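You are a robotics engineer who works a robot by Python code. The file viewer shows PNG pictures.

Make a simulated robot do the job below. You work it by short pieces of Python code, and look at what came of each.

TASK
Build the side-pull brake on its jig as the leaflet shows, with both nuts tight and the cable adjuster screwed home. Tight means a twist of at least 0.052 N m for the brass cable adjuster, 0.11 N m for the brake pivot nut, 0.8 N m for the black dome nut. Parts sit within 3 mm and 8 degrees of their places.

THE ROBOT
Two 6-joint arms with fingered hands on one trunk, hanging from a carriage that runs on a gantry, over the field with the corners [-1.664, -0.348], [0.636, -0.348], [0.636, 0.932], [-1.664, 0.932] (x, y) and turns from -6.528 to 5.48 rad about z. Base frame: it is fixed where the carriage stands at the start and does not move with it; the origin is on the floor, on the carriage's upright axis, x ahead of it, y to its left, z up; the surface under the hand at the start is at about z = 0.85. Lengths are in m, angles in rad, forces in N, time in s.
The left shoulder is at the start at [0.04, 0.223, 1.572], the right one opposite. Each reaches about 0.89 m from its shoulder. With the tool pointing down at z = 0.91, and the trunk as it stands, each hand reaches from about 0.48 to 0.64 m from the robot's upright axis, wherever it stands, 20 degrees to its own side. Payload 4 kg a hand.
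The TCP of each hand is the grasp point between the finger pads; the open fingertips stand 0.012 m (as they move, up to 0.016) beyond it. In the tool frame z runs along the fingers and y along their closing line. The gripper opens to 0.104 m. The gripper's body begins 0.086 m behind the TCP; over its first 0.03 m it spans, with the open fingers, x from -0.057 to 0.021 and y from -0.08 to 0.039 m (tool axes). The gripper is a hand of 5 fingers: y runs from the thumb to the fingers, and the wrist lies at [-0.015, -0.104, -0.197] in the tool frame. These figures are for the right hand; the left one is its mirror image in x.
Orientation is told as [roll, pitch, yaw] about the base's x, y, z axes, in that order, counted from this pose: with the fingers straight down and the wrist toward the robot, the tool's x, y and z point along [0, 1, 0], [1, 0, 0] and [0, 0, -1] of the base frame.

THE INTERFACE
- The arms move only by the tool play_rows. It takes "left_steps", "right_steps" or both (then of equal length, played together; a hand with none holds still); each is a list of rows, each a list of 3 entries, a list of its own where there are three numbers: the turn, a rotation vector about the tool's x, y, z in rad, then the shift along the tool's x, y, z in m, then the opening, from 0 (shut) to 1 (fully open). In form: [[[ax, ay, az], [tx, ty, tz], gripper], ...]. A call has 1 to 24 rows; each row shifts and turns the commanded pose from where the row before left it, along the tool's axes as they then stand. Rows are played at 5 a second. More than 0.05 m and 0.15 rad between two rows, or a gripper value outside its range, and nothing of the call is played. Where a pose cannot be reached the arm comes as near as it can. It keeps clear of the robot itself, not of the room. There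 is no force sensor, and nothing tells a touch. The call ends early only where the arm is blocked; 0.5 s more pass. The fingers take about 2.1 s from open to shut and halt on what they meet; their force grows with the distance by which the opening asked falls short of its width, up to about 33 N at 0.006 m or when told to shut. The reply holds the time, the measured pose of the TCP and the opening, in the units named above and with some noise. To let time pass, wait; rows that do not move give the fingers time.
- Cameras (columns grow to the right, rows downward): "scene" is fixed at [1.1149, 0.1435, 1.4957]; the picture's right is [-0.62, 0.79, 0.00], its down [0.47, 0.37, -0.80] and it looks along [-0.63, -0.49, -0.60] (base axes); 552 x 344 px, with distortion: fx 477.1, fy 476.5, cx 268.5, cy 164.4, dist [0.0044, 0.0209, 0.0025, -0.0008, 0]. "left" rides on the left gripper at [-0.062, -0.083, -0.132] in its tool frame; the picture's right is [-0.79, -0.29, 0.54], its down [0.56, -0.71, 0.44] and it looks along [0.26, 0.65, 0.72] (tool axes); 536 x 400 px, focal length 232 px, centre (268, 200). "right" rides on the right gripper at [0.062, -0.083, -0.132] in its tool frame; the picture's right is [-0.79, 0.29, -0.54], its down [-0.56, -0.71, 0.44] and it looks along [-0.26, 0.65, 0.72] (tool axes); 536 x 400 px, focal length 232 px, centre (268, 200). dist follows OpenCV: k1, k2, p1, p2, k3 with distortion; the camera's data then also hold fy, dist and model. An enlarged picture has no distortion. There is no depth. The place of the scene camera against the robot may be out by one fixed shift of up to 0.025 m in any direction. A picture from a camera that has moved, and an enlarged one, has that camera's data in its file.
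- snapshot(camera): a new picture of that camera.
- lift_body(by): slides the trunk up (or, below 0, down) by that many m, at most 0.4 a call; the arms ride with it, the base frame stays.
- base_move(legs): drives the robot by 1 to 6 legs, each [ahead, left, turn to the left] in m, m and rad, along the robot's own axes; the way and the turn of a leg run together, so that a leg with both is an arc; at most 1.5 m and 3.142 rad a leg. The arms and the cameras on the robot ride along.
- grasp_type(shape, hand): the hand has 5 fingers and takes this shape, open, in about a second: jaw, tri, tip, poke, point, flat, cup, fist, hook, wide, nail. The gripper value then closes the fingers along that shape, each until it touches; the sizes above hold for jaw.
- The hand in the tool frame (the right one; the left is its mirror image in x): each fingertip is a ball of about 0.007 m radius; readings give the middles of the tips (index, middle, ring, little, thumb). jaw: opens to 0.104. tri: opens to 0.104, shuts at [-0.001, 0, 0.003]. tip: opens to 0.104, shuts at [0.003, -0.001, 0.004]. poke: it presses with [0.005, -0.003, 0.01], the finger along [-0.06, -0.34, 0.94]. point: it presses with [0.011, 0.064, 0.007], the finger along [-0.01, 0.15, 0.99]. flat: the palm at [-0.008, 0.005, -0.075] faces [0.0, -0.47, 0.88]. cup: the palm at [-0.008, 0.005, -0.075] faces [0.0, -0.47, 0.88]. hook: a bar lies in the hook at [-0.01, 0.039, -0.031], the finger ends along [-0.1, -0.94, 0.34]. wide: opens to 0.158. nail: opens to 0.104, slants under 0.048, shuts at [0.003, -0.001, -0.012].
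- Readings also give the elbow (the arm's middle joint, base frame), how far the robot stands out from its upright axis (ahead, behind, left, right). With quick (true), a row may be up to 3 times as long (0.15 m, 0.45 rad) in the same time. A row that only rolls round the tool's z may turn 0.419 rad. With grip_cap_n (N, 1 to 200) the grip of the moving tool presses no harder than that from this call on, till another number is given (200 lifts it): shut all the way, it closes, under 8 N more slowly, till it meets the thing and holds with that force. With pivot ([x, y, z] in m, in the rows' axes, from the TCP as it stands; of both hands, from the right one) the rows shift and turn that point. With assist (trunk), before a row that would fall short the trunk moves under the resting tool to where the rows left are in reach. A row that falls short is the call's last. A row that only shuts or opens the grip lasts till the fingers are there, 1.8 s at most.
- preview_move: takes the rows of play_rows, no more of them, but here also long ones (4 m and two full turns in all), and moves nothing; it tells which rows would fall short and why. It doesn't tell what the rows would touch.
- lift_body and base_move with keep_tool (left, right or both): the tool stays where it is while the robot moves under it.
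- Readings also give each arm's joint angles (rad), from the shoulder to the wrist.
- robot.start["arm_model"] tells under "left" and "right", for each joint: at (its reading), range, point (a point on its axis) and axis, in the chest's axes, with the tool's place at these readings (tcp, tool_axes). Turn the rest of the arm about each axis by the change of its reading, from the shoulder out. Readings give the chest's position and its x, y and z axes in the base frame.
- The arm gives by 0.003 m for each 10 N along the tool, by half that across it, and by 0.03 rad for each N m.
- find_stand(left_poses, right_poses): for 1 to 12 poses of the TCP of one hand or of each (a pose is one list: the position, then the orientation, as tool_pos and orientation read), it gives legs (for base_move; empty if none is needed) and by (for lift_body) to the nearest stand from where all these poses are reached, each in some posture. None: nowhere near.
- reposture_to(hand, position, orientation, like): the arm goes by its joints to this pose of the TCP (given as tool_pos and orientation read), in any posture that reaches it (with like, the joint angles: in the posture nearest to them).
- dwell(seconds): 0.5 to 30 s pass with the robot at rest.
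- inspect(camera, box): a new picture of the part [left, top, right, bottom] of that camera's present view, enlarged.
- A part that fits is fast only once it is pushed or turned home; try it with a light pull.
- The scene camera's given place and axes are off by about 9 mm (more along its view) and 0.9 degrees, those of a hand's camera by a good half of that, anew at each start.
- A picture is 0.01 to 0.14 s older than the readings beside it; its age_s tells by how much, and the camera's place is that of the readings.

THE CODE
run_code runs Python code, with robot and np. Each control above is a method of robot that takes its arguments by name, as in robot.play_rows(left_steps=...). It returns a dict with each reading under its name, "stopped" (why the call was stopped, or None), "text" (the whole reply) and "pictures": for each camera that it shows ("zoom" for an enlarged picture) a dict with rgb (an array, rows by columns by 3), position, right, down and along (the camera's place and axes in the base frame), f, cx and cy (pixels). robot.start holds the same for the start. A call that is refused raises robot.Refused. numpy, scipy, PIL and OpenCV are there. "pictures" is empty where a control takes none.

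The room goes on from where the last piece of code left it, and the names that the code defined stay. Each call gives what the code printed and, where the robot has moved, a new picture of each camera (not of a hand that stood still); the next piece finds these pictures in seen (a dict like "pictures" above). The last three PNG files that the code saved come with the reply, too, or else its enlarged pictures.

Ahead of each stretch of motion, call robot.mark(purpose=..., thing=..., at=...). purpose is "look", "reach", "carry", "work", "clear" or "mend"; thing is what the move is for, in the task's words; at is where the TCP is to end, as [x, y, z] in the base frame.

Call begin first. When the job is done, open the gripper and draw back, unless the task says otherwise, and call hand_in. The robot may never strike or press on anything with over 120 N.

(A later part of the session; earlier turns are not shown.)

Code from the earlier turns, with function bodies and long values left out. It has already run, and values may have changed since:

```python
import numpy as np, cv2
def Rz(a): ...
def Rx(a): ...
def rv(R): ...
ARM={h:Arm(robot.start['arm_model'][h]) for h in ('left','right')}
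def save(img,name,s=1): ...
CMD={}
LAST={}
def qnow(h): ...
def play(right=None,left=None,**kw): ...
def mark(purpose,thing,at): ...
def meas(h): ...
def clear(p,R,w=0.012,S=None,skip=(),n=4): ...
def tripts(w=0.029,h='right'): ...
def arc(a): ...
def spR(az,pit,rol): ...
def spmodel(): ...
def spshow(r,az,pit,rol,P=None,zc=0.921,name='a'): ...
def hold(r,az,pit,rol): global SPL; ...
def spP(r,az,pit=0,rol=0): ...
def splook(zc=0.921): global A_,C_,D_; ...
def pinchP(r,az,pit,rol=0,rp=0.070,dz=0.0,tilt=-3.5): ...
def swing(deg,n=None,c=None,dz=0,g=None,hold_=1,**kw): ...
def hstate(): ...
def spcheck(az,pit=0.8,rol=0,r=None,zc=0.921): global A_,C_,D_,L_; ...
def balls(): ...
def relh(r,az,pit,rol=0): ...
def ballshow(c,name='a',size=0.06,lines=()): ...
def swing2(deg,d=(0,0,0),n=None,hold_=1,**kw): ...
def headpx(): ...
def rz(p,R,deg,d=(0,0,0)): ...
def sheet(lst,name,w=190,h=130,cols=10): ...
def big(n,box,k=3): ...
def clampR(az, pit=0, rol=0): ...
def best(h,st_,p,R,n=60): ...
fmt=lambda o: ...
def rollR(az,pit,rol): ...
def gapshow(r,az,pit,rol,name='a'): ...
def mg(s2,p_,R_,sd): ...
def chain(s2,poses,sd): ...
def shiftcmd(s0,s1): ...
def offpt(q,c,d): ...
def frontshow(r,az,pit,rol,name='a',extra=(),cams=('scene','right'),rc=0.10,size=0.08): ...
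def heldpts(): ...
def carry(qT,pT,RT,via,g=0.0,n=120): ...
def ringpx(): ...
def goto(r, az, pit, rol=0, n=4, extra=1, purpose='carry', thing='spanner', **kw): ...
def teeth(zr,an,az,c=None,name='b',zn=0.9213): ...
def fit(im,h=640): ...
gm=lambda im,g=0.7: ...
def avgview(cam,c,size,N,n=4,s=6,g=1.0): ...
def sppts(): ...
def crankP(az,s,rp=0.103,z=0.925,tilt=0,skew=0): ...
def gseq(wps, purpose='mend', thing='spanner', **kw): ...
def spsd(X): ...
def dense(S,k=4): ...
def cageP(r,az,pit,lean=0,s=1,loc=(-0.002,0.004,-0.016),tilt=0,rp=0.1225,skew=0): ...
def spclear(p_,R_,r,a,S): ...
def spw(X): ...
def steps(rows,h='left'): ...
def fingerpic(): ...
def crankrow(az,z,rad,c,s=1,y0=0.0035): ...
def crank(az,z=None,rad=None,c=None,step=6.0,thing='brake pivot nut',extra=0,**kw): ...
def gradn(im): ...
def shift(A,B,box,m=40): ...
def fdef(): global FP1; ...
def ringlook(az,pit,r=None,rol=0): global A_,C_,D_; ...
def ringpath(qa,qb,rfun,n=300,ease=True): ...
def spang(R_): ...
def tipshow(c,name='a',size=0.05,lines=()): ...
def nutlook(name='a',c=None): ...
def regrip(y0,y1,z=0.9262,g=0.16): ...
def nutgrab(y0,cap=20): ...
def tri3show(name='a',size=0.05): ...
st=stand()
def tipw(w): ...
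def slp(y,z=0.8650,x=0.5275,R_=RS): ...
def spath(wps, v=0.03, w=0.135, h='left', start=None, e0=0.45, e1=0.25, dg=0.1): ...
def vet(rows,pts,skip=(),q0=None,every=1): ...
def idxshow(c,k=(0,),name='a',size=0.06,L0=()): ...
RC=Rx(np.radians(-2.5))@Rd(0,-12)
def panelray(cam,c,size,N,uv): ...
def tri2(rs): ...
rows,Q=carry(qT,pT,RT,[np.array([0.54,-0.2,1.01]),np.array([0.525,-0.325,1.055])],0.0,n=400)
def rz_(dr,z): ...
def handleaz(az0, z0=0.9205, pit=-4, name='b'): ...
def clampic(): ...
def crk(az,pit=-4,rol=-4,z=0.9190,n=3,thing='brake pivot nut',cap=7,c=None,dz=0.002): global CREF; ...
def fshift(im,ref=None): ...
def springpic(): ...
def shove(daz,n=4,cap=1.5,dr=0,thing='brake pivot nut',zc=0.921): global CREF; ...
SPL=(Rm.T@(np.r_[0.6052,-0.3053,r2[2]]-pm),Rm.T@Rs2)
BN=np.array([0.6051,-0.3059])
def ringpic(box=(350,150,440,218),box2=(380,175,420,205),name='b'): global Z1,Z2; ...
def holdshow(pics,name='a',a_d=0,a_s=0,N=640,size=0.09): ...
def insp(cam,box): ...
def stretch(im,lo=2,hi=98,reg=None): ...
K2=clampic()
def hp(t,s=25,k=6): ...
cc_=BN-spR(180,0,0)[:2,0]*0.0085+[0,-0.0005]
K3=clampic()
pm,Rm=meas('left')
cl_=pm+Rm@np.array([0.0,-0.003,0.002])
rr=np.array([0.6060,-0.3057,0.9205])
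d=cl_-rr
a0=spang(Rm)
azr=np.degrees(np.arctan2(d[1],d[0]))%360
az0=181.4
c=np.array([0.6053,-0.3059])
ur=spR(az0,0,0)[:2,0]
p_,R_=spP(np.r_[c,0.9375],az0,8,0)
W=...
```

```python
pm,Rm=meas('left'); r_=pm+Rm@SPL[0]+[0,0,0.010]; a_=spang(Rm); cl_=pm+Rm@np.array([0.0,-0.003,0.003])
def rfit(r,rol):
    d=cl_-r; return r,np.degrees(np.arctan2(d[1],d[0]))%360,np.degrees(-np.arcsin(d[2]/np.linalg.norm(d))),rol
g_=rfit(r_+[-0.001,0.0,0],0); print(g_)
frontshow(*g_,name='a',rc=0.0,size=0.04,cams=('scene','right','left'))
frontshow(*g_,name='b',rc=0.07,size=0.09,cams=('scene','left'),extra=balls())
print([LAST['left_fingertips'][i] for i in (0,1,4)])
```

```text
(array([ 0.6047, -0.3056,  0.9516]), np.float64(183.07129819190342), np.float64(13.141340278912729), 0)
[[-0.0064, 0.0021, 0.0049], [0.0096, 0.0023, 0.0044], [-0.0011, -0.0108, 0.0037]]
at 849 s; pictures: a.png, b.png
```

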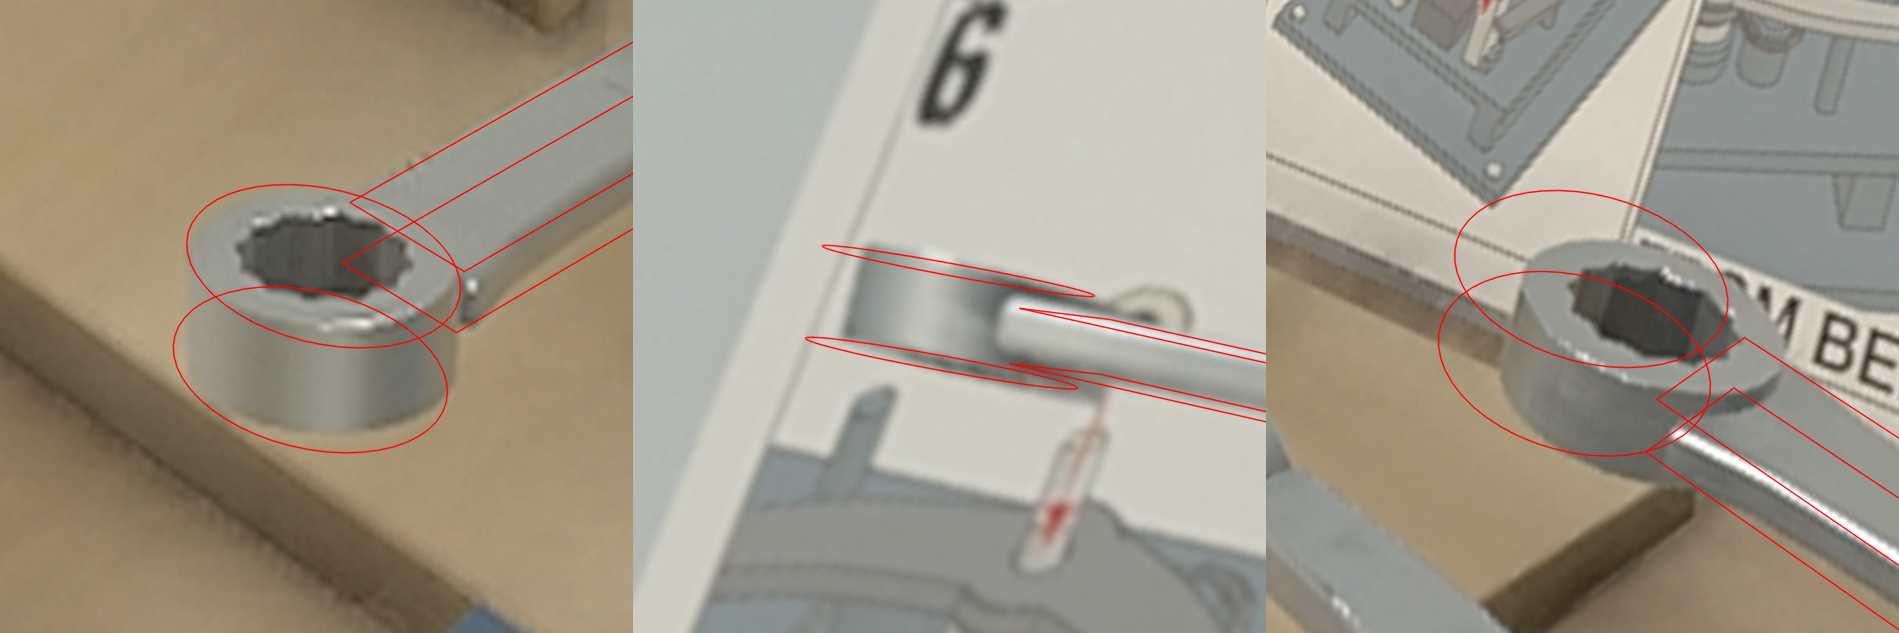

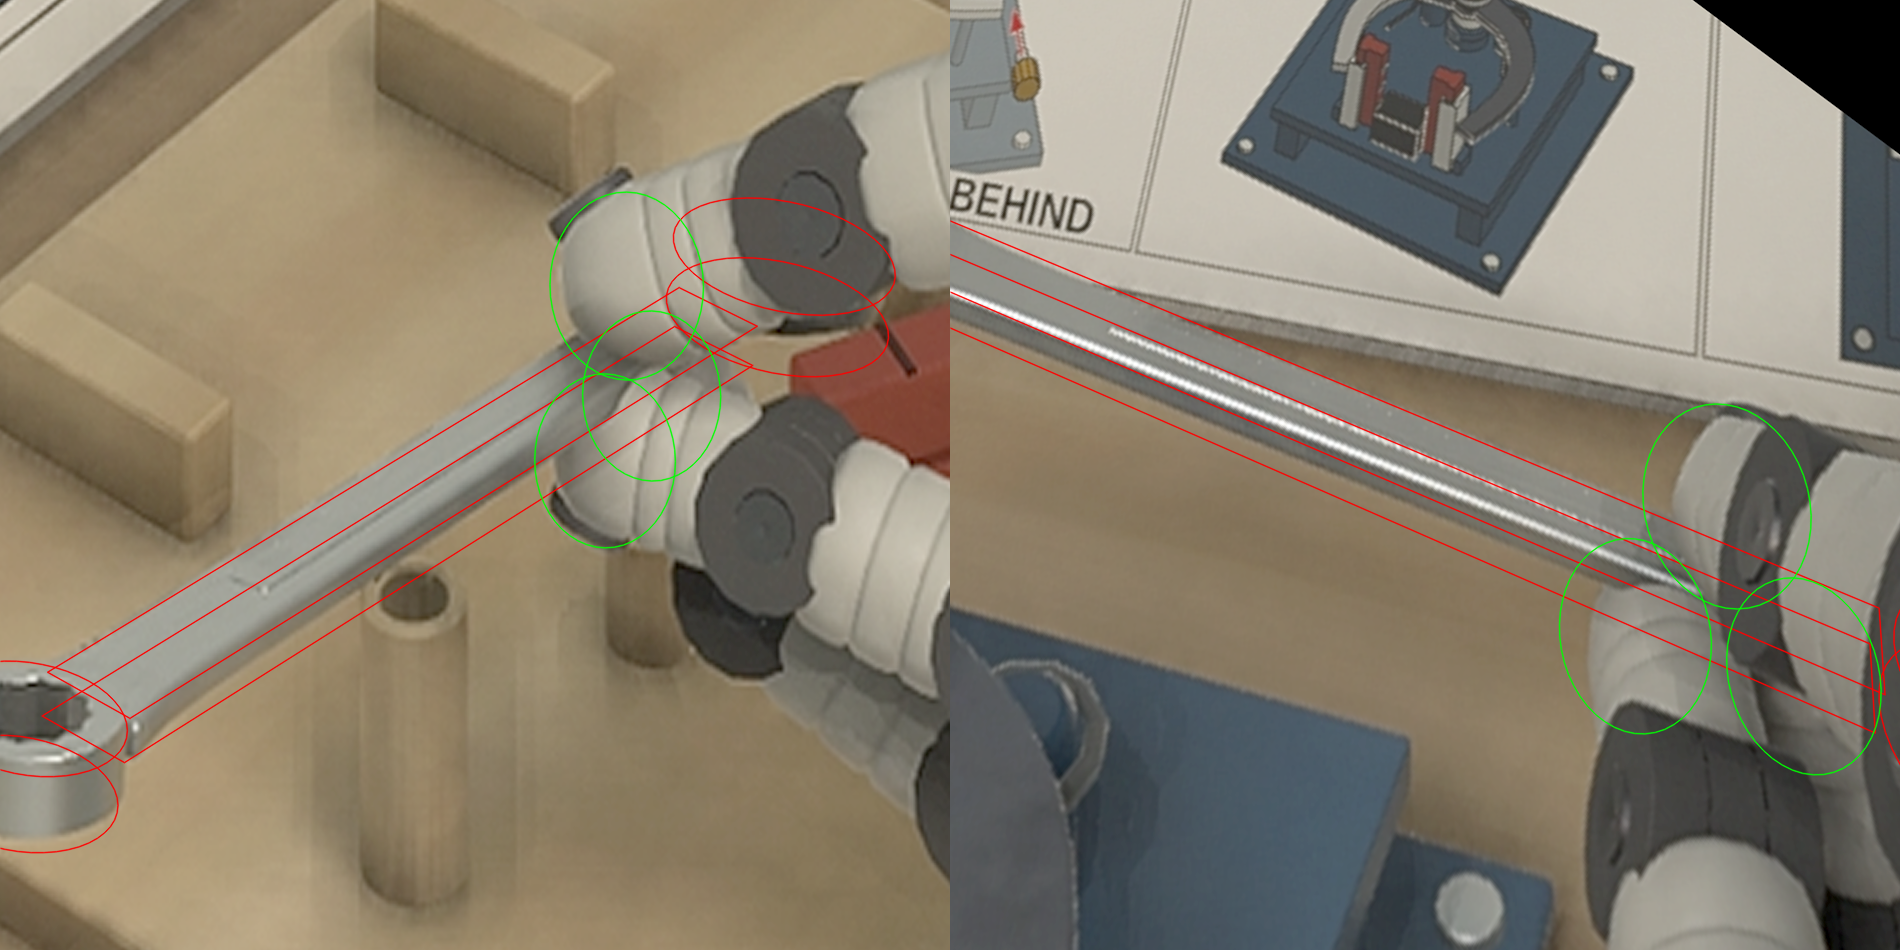

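```python
cl_=pm+Rm@np.array([0.0,-0.0042,0.005])
g_=rfit(np.array([0.6037,-0.3068,0.9514]),-6); print(g_); hold(*g_); print(SPL[0].round(4),SPL[1].round(2))
print('with RC:',spang(RC))
for rol in (-90,-96,-102):
    pT,RT=spP(np.array([0.530,-0.268,0.8590]),90,2.7,rol); mT,qT=mg(st,pT,RT,[-0.2,0.5,1.67,0.3,-0.85,0.4])
    print(rol,pT.round(4),np.degrees(rv(RT@RC.T)).round(1),round(mT,2),qT.round(2),clear(pT,RT,S=tripts(0.003,'left'),skip=('spanner',),n=3))
```

```text
(array([ 0.6037, -0.3068,  0.9514]), np.float64(183.6427521757271), np.float64(12.678769327037516), -6)
[-0.0916 -0.0047  0.0352] [[ 0.95  0.31 -0.02]
 [ 0.01 -0.08 -1.  ]
 [-0.31  0.95 -0.07]]
with RC: [ 93.6 -15.4 -98. ]
-90 [ 0.5338 -0.1698  0.8594] [-18.3   7.4  -2.6] 0.08 [-0.34 -0.1   1.49 -0.98 -1.15  2.28] [(3.1, 'table', 0), (17.8, 'base', 0), (21.5, 'boards', 26)]
-96 [ 0.5333 -0.1698  0.8598] [-18.1   1.4  -3.3] 0.06 [-0.32 -0.12  1.41 -1.12 -1.18  2.35] [(4.3, 'table', 0), (18.0, 'base', 0), (21.4, 'boards', 0)]
-102 [ 0.5327 -0.1698  0.8601] [-18.   -4.6  -4. ] 0.04 [-0.29 -0.14  1.32 -1.24 -1.22  2.42] [(4.4, 'table', 26), (18.3, 'base', 0), (21.3, 'boards', 0)]
at 849 s; pictures: none, as the robot has not moved
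```

```python
RP=Rz(np.radians(-3.6))@Rx(np.radians(-4))@RC
print(spang(RP))
pT=np.array([0.5305,-0.1715,0.915]); 
for seed in ([-0.2,0.5,1.67,0.3,-0.85,0.4],[-0.3,0.2,1.5,0.2,-0.9,1.2]):
    print(mg(st,pT,RP,seed), mg(st,pT-[0,0,0.058],RP,seed), mg(st,pT,RC,seed))
print(Q[0].round(2),Q[-1].round(2), qnow('left').round(2))
```

```text
[ 89.9 -11.4 -97.7]
(np.float64(0.020927497001262396), array([-0.2498, -0.1541,  1.5942, -1.0217, -1.451 ,  1.9169])) (np.float64(0.048899320067840035), array([-0.2089, -0.1261,  1.366 , -1.0206, -1.3555,  2.0808])) (np.float64(0.027258845797796416), array([-0.1909, -0.1477,  1.5548, -0.9888, -1.5581,  1.8924]))
(np.float64(0.02093348318906385), array([-0.2498, -0.1541,  1.5942, -1.0217, -1.451 ,  1.9169])) (np.float64(0.04889840564240458), array([-0.2089, -0.1261,  1.3661, -1.0206, -1.3555,  2.0808])) (np.float64(0.02726485848844823), array([-0.1909, -0.1477,  1.5548, -0.9888, -1.5581,  1.8924]))
[-0.21 -0.13  1.57 -0.97 -1.51  1.78] [-0.04 -0.07  1.44 -0.68 -0.94 -2.21] [-0.15 -0.1   1.38 -1.   -0.81 -2.14]
at 849 s; pictures: none, as the robot has not moved
```

```python
RP=Rz(np.radians(-3.6))@Rx(np.radians(-2))@RC
pT=np.array([0.5300,-0.1725,0.912]); mT,qT=mg(st,pT,RP,[-0.2,-0.13,1.57,-0.97,-1.5,1.8]); print(mT,qT.round(2),spang(RP),(pT+RP@SPL[0]).round(4))
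S=heldpts()
for v1 in ([0.515,-0.315,1.02],[0.52,-0.32,1.05],[0.50,-0.30,1.0]):
  for v2 in ([0.54,-0.2,1.01],[0.53,-0.19,1.04]):
    rows,Q=carry(qT,pT,RP,[np.array(v1),np.array(v2)],0.0,n=300)
    cl=[clear(r[0],r[1],S=S,skip=('spanner',),n=1)[0] for r in rows]
    print(v1,v2,len(rows),steps(rows),round(min(ARM['left'].margin(q) for q in Q),2),min(cl),[c[0] for c in cl[-6:]], 'max y',max((r[0]+r[1]@(SPL[0]+SPL[1][:,0]*0.064))[1] for r in rows).round(3))
```

```text
0.024252898085147634 [-0.23 -0.15  1.57 -1.01 -1.47  1.89] [ 89.9 -13.4 -97.9] [ 0.5268 -0.2666  0.8839]
[0.515, -0.315, 1.02] [0.54, -0.2, 1.01] 33 (np.float64(0.011081844767928494), np.float64(0.1356341483630499)) 0.0 (-4.1, 'holderR', 72) [27.1, 23.1, 20.0, 18.4, 19.2, 14.2] max y -0.204
[0.515, -0.315, 1.02] [0.53, -0.19, 1.04] 33 (np.float64(0.014720923816223967), np.float64(0.139074073693044)) -0.01 (-0.7, 'holderR', 72) [40.8, 35.4, 30.2, 24.9, 21.8, 14.2] max y -0.204
[0.52, -0.32, 1.05] [0.54, -0.2, 1.01] 33 (np.float64(0.011205205182990162), np.float64(0.14150228905869225)) 0.0 (4.5, 'holderR', 72) [28.6, 24.3, 20.8, 18.7, 19.3, 14.2] max y -0.204
[0.52, -0.32, 1.05] [0.53, -0.19, 1.04] 33 (np.float64(0.014861188939315779), np.float64(0.13869474383988672)) -0.01 (8.5, 'holderR', 72) [42.8, 37.5, 31.1, 25.3, 21.9, 14.2] max y -0.204
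[0.5, -0.3, 1.0] [0.54, -0.2, 1.01] 33 (np.float64(0.01098106352961651), np.float64(0.139148768951787)) -0.01 (-7.5, 'holderR', 72) [27.1, 22.9, 19.8, 18.2, 19.1, 14.2] max y -0.204
[0.5, -0.3, 1.0] [0.53, -0.19, 1.04] 33 (np.float64(0.014618651641199291), np.float64(0.14237108740778678)) -0.03 (-4.8, 'holderR', 72) [39.7, 35.0, 29.8, 24.7, 21.7, 14.2] max y -0.204
at 849 s; pictures: none, as the robot has not moved
```

```python
res=[]
for v1 in ([0.53,-0.33,1.08],[0.55,-0.34,1.08],[0.53,-0.36,1.10],[0.51,-0.34,1.08]):
  for v2 in ([0.55,-0.2,1.03],[0.56,-0.21,1.06],[0.545,-0.22,1.04]):
    rows,Q=carry(qT,pT,RP,[np.array(v1),np.array(v2)],0.0,n=200)
    cl=[clear(r[0],r[1],S=S,skip=('spanner',),n=1)[0] for r in rows]
    mm=[ARM['left'].margin(q) for q in Q]
    print(v1,v2,len(rows),round(min(mm),3),int(np.argmin(mm)),min(cl[:-1]),[c[0] for c in cl[-4:]])
```

```text
[0.53, -0.33, 1.08] [0.55, -0.2, 1.03] 33 0.014 11 (15.4, 'holderR', 72) [27.3, 23.1, 21.4, 14.2]
[0.53, -0.33, 1.08] [0.56, -0.21, 1.06] 33 0.018 11 (18.2, 'bolt', 72) [35.3, 29.3, 24.1, 14.2]
[0.53, -0.33, 1.08] [0.545, -0.22, 1.04] 33 0.014 11 (17.8, 'holderR', 72) [28.4, 23.2, 20.9, 14.2]
[0.55, -0.34, 1.08] [0.55, -0.2, 1.03] 33 0.024 32 (12.9, 'holderR', 72) [26.6, 23.1, 21.5, 14.2]
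[0.55, -0.34, 1.08] [0.56, -0.21, 1.06] 33 0.024 32 (18.0, 'holderR', 72) [35.2, 29.3, 24.0, 14.2]
[0.55, -0.34, 1.08] [0.545, -0.22, 1.04] 33 0.024 32 (16.0, 'holderR', 72) [28.3, 23.2, 20.9, 14.2]
[0.53, -0.36, 1.1] [0.55, -0.2, 1.03] 33 0.022 11 (19.5, 'bolt', 72) [27.6, 23.2, 21.4, 14.2]
[0.53, -0.36, 1.1] [0.56, -0.21, 1.06] 33 0.024 32 (19.6, 'bolt', 72) [35.8, 29.5, 24.1, 14.2]
[0.53, -0.36, 1.1] [0.545, -0.22, 1.04] 33 0.022 11 (19.5, 'bolt', 72) [29.0, 23.4, 20.9, 14.2]
[0.51, -0.34, 1.08] [0.55, -0.2, 1.03] 33 -0.003 12 (17.9, 'bolt', 72) [27.2, 23.0, 21.4, 14.2]
[0.51, -0.34, 1.08] [0.56, -0.21, 1.06] 33 0.0 11 (18.0, 'bolt', 72) [35.2, 29.2, 24.0, 14.2]
[0.51, -0.34, 1.08] [0.545, -0.22, 1.04] 33 -0.003 12 (18.0, 'bolt', 72) [28.4, 23.1, 20.9, 14.2]
at 849 s; pictures: none, as the robot has not moved
```

```python
rows,Q=carry(qT,pT,RP,[np.array([0.545,-0.35,1.09]),np.array([0.56,-0.21,1.06])],0.0,n=400)
print(len(rows),steps(rows)); mark('carry','spanner',pT)
play(left=rows[:17],grip_cap_n=10); play(left=rows[17:],grip_cap_n=10)
print([LAST['left_fingertips'][i] for i in (0,1,4)])
pm,Rm=meas('left'); r_=pm+Rm@SPL[0]; a_=spang(Rm); print(r_,a_)
frontshow(r_,*a_,name='a',rc=0.06,size=0.15,extra=balls())
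frontshow(r_,*a_,name='b',rc=0.0,size=0.07,cams=('scene','right','left'))
```

```text
33 (np.float64(0.018319724546530376), np.float64(0.13679059817982997))
left t=852.5 pos [ 0.5426 -0.2761  1.0366] rpy [ 59.5  13.5 -99.6] w 0.0 err mm [1.5 3.3 1.5] deg [-0.11 -0.13  0.1 ] q [-0.12 -0.12  1.76 -1.   -1.11 -0.29] zc 1.4736
left t=856.1 pos [ 0.5313 -0.1724  0.9159] rpy [ -4.6 -12.   -2.1] w 0.0 err mm [1.3 0.1 3.9] deg [-0.01 -0.06  0.53] q [-0.23 -0.14  1.58 -1.   -1.48  1.89] zc 1.4737
[[-0.0056, 0.0037, 0.0033], [0.0096, 0.0023, 0.0044], [0.0003, -0.009, 0.0029]]
[ 0.529  -0.2665  0.8878] [ 90.5 -13.4 -97.9]
at 856 s; pictures: scene, left, a.png, b.png
```

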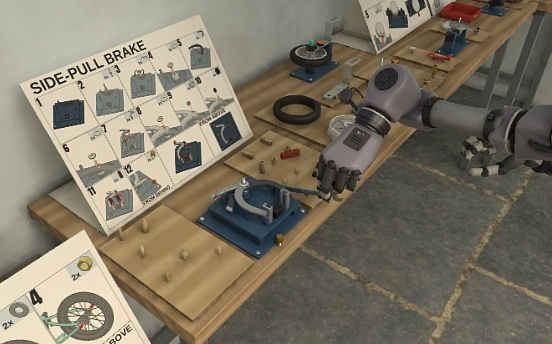

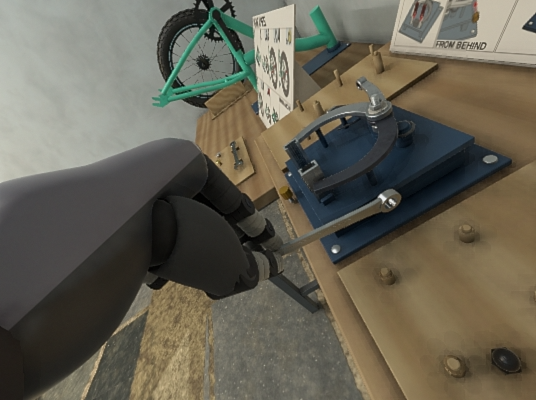

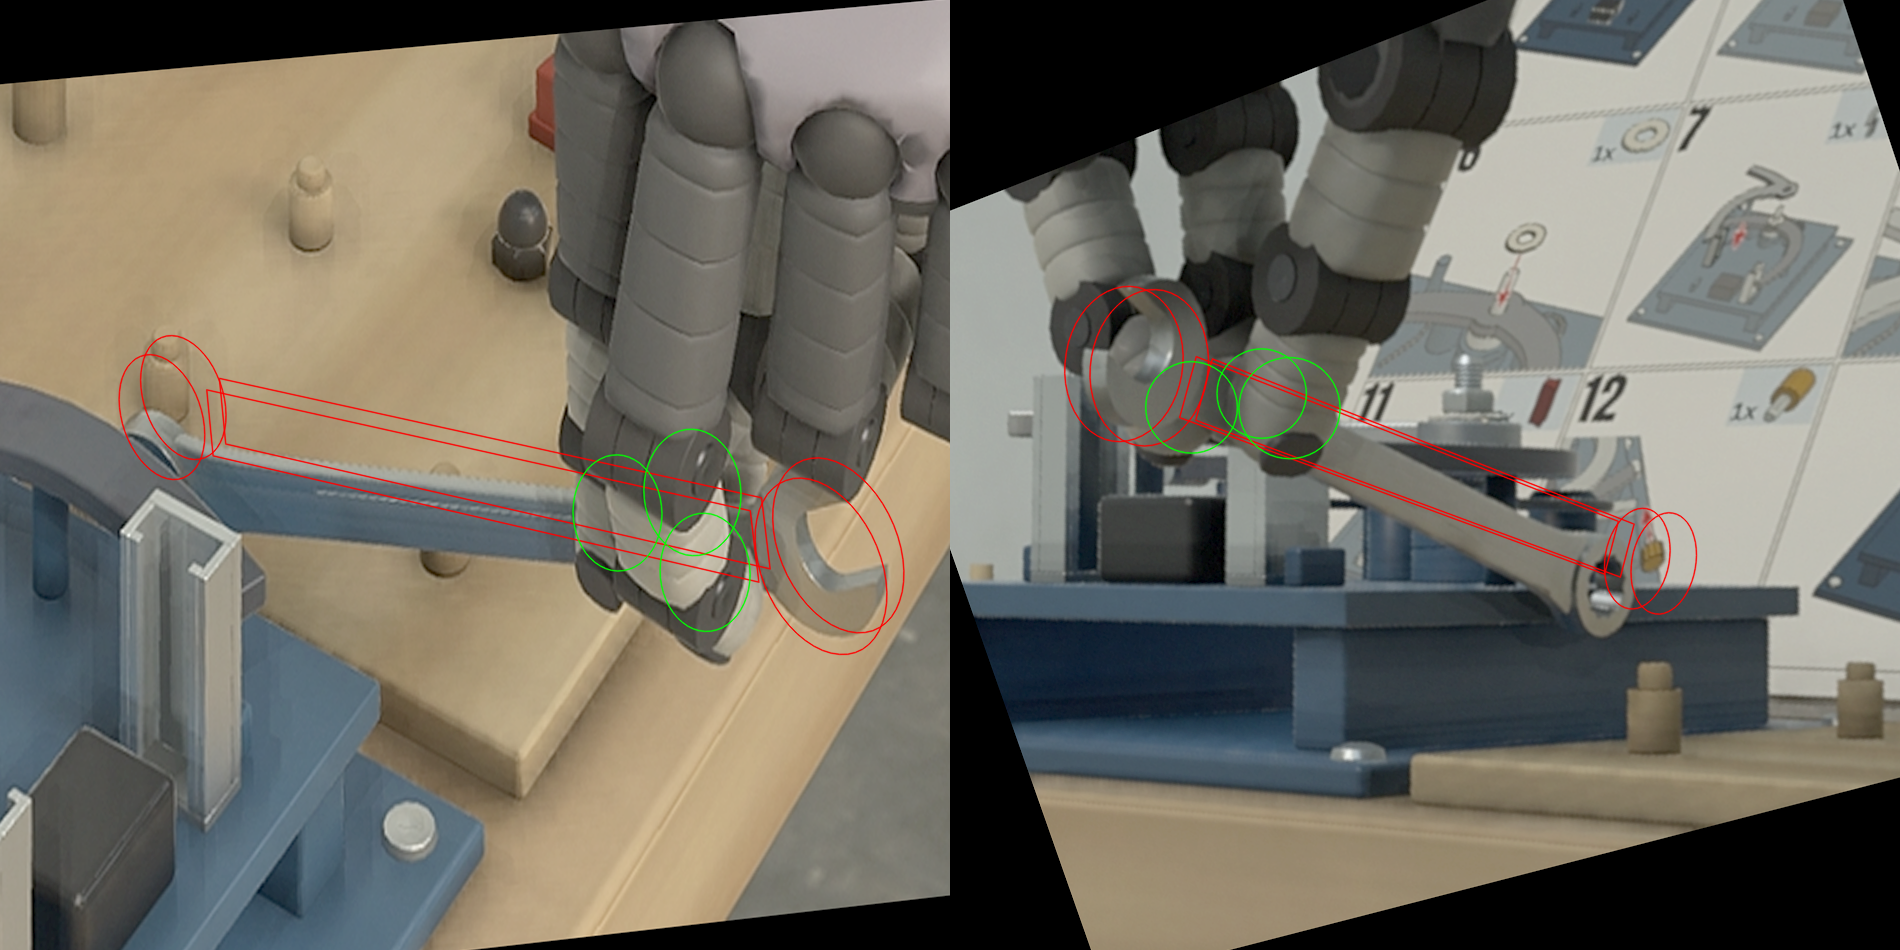

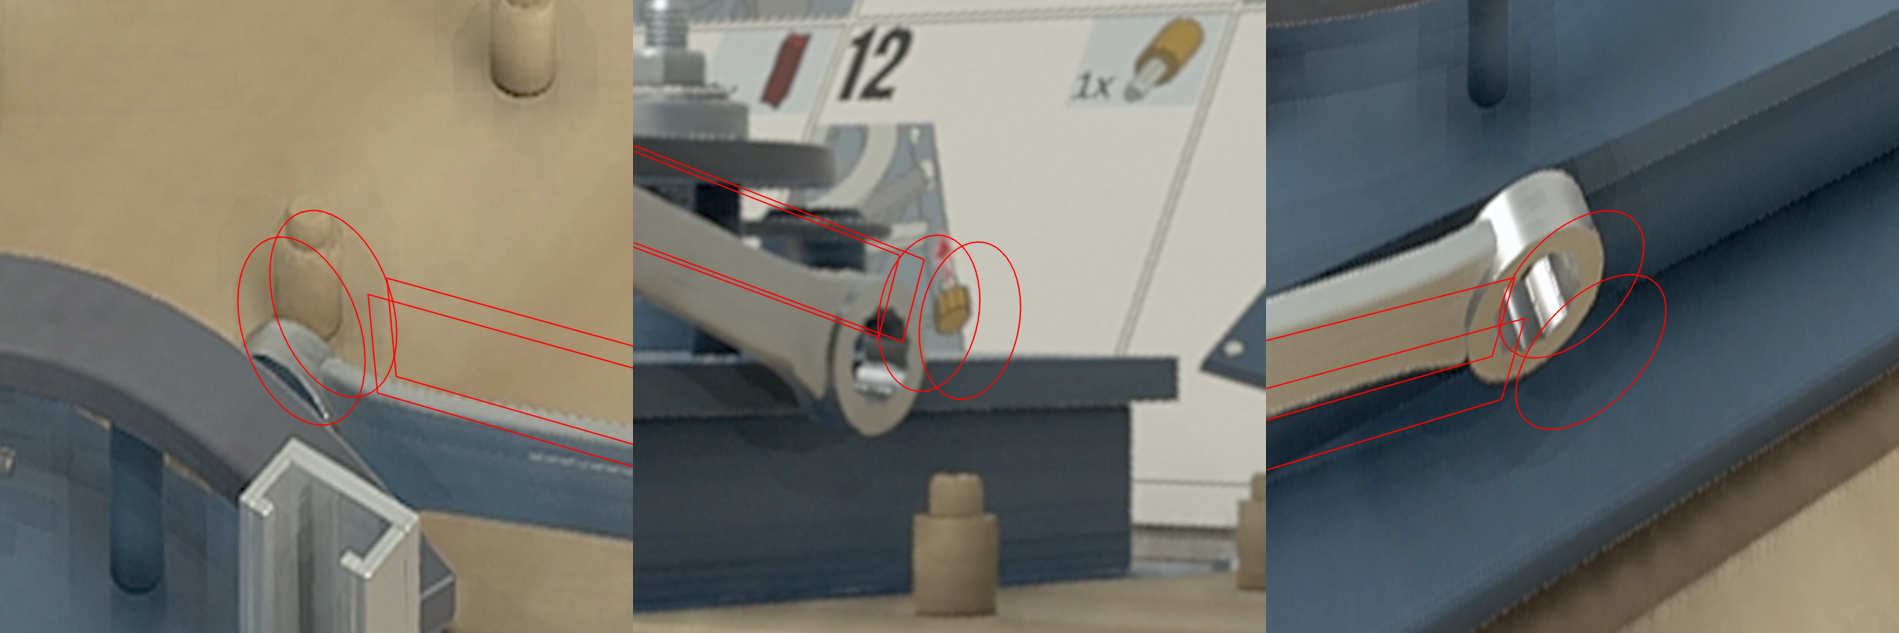

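```python
X1,e1=tri2([panelray('scene',r_,0.07,633,(300,388)),panelray('right',r_,0.07,633,(228,354))]); print(X1.round(4),e1)
cl_=pm+Rm@np.array([0.0,-0.003,0.004]); g_=rfit(X1,-98); print(g_)
frontshow(*g_,name='b',rc=0.0,size=0.06,cams=('scene','right','left'))
frontshow(*g_,name='a',rc=0.10,size=0.07,cams=('scene','right','left'),extra=balls())
```

```text
[ 0.5371 -0.2627  0.8849] [np.float64(1.7), np.float64(1.7)]
(array([ 0.5371, -0.2627,  0.8849]), np.float64(95.05022531634731), np.float64(-16.271596533306962), -98)
at 856 s; pictures: b.png, a.png
```

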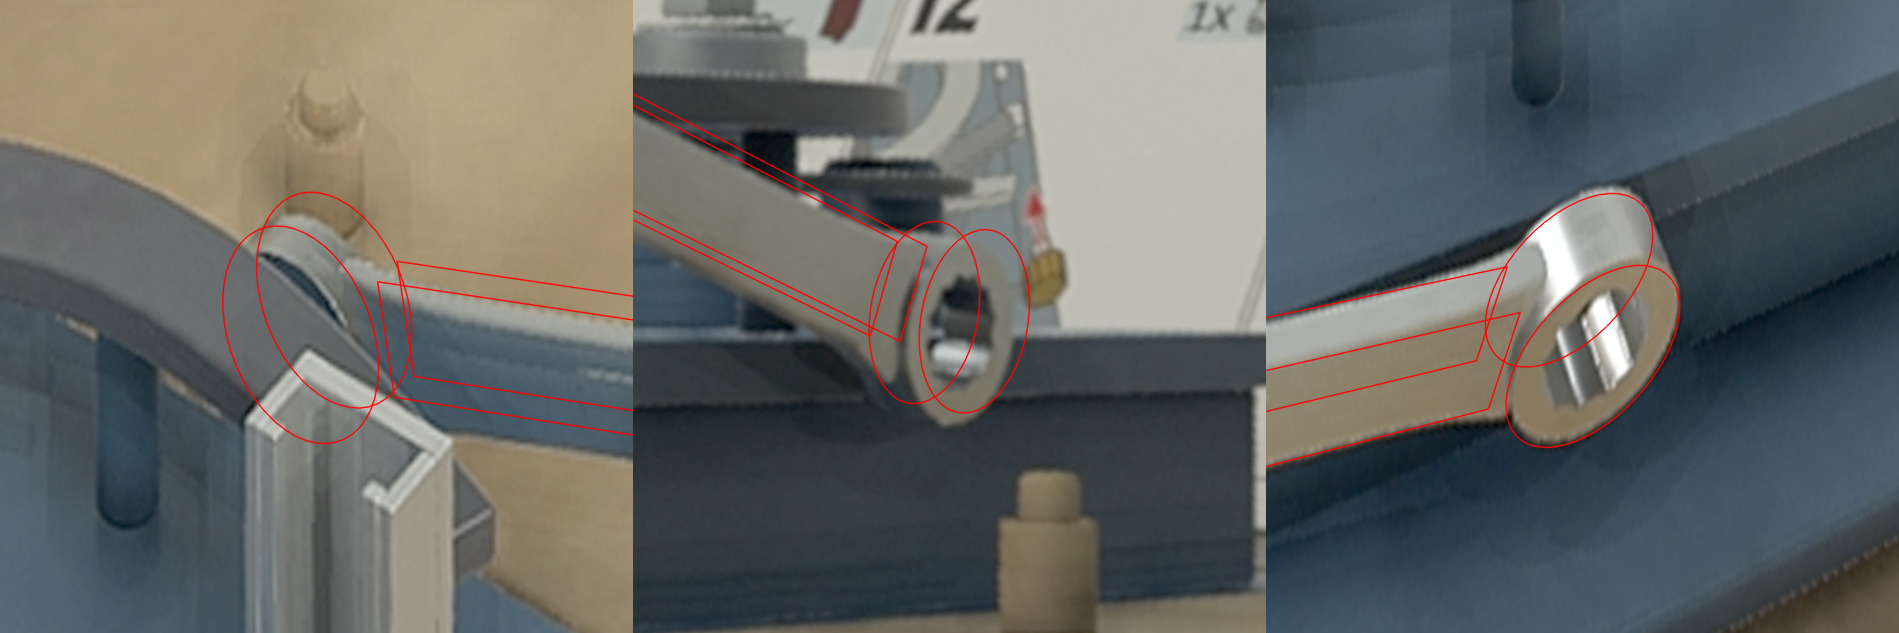

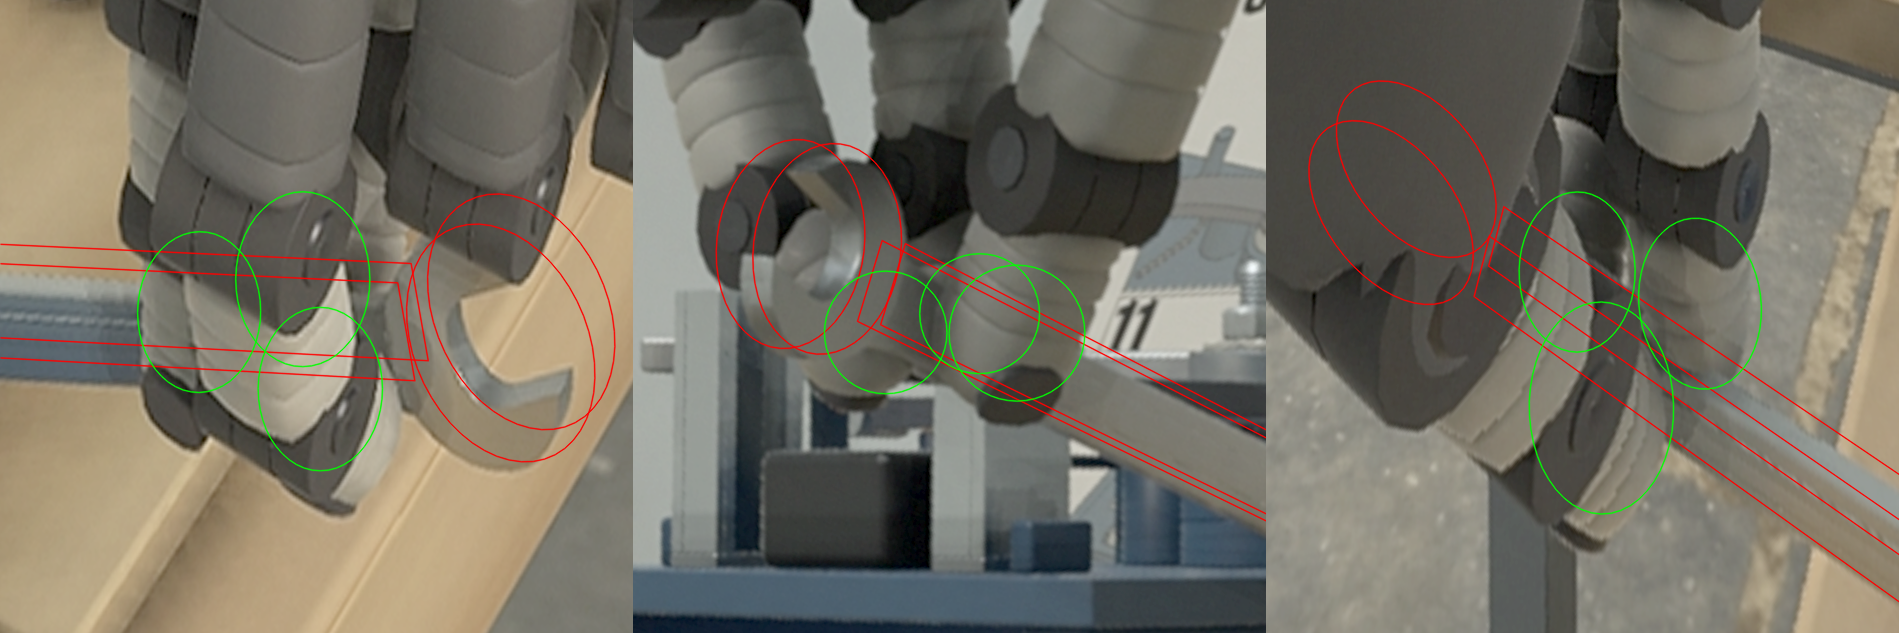

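```python
cl_=pm+Rm@np.array([0.0,-0.003,0.0055]); g_=rfit(np.array([0.5390,-0.2625,0.8840]),-96); print(g_); hold(*g_)
print([ (round(mg(st,*spP(np.array([0.530,-0.2655,z_]),90,p_,-94),qnow('left'))[0],3)) for z_,p_ in ((0.884,-15),(0.862,-14),(0.859,2))])
gseq([(np.array([0.5312,-0.2645,0.878]),90.5,-15.5,-95,2),(np.array([0.5302,-0.2650,0.8625]),90,-14.5,-94,3),(np.array([0.5302,-0.2650,0.8625]),90,-14.5,-94,1)],purpose='carry',thing='spanner',grip_cap_n=10)
pm,Rm=meas('left'); r_=pm+Rm@SPL[0]; a_=spang(Rm); print(r_,a_)
frontshow(r_,*a_,name='a',rc=0.06,size=0.15,extra=balls(),cams=('left','right'))
```

```text
(array([ 0.539 , -0.2625,  0.884 ]), np.float64(96.04783556449955), np.float64(-16.0083614927976), -96)
[np.float64(0.038), np.float64(0.048), np.float64(0.064)]
left t=857.6 pos [ 0.5333 -0.1736  0.8908] rpy [ -6.1 -10.2  -7.8] w 0.0 err mm [2.5 0.2 2.7] deg [0.28 0.06 0.09] q [-0.27 -0.12  1.55 -0.98 -1.34  1.9 ] zc 1.4736
[ 0.5305 -0.2647  0.8609] [ 89.5 -14.8 -93.9]
at 858 s; pictures: scene, left, a.png
```

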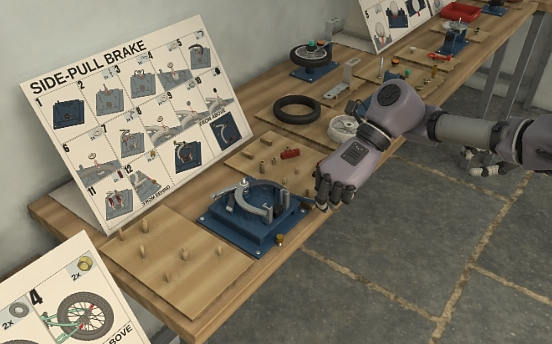

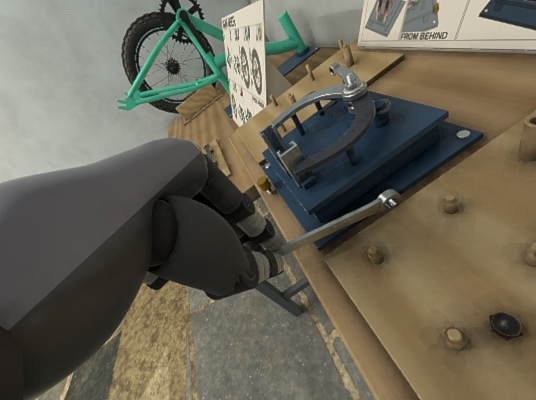

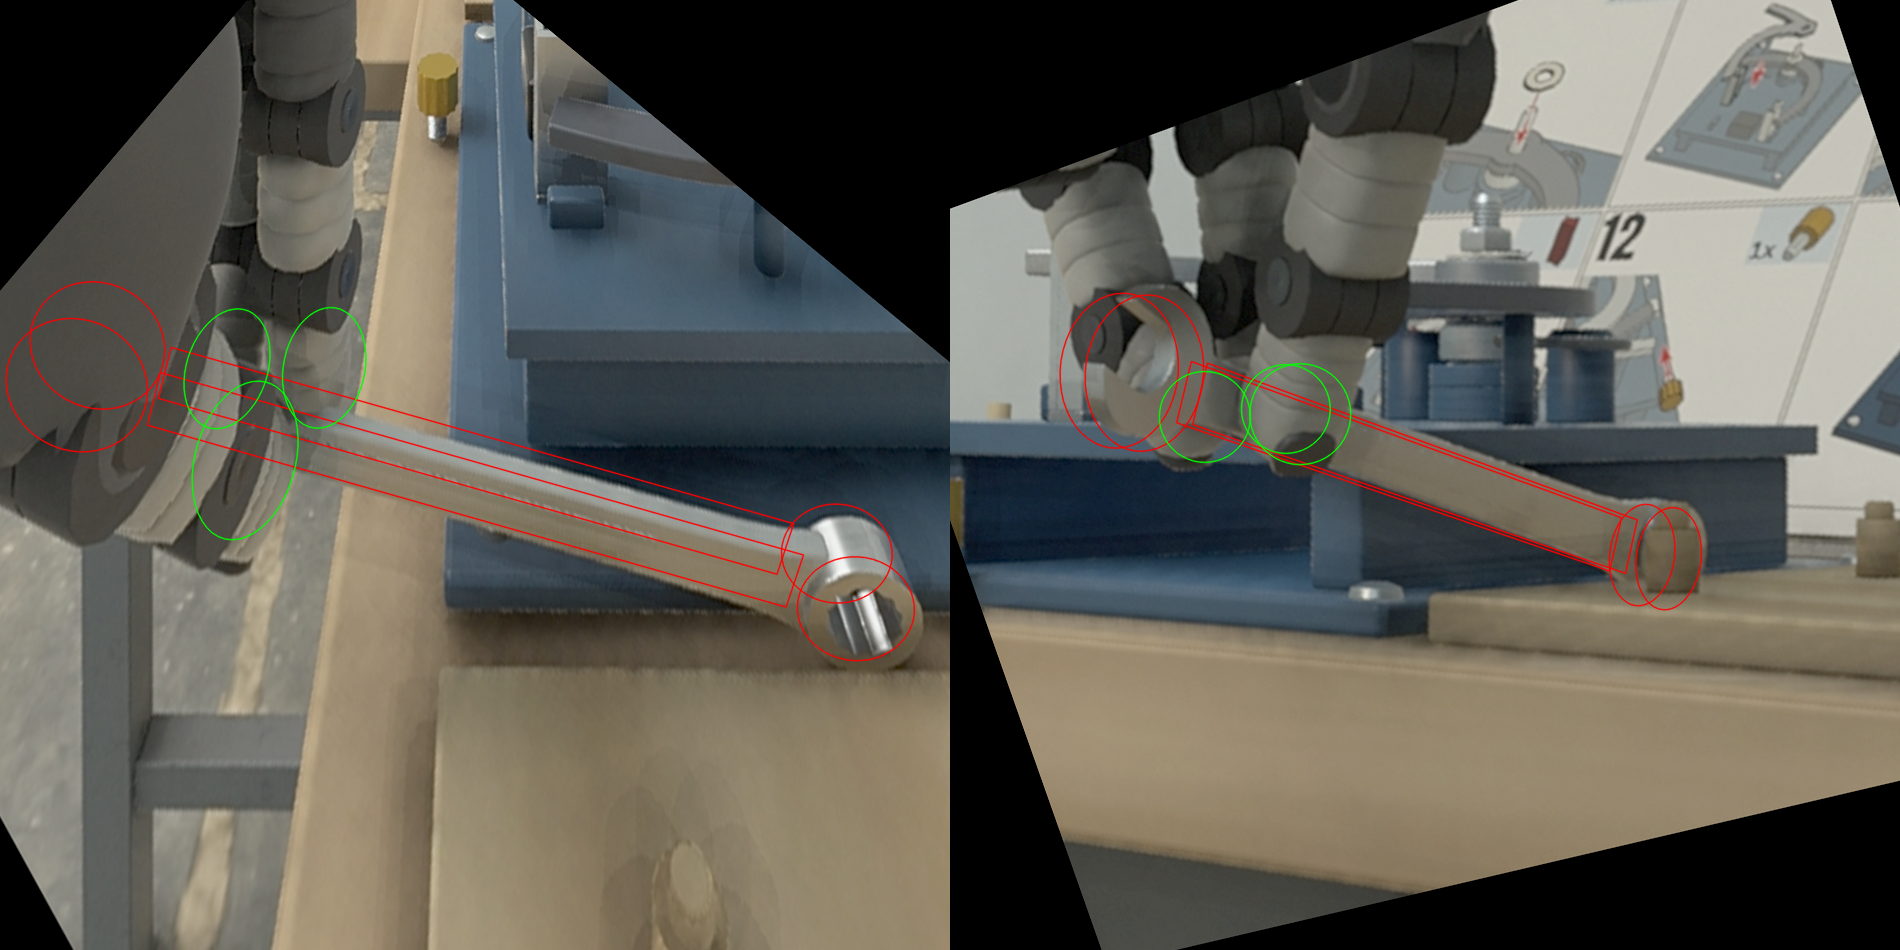

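```python
p0,R_=CMD['left']; p1=np.array([0.5303,-0.1716,0.8568])
rows=spath([(np.array([0.5305,-0.1725,0.872]),R_,0.0),(p1,R_,0.0)],v=0.008)
print(len(rows), clear(p1+[0.002,0,0.002],R_,S=tripts(0.02,'left'),skip=('spanner',),n=2))
mark('carry','spanner',p1); play(left=rows,grip_cap_n=6)
gr=np.array([0.5300,-0.2685,0.8590]); ga=(90,2.7,-94)
frontshow(gr,*ga,name='a',rc=0.06,size=0.15,extra=balls(),cams=('left','right'))
```

```text
6 [(1.9, 'table', 0), (13.5, 'base', 0)]
left t=859.2 pos [ 0.5321 -0.1708  0.8592] rpy [ -6.4 -10.3  -7.6] w 0.0 err mm [1.8 0.8 2.4] deg [ 0.03 -0.04  0.26] q [-0.25 -0.11  1.43 -1.   -1.28  2.  ] zc 1.4736
at 859 s; pictures: scene, left, a.png
```

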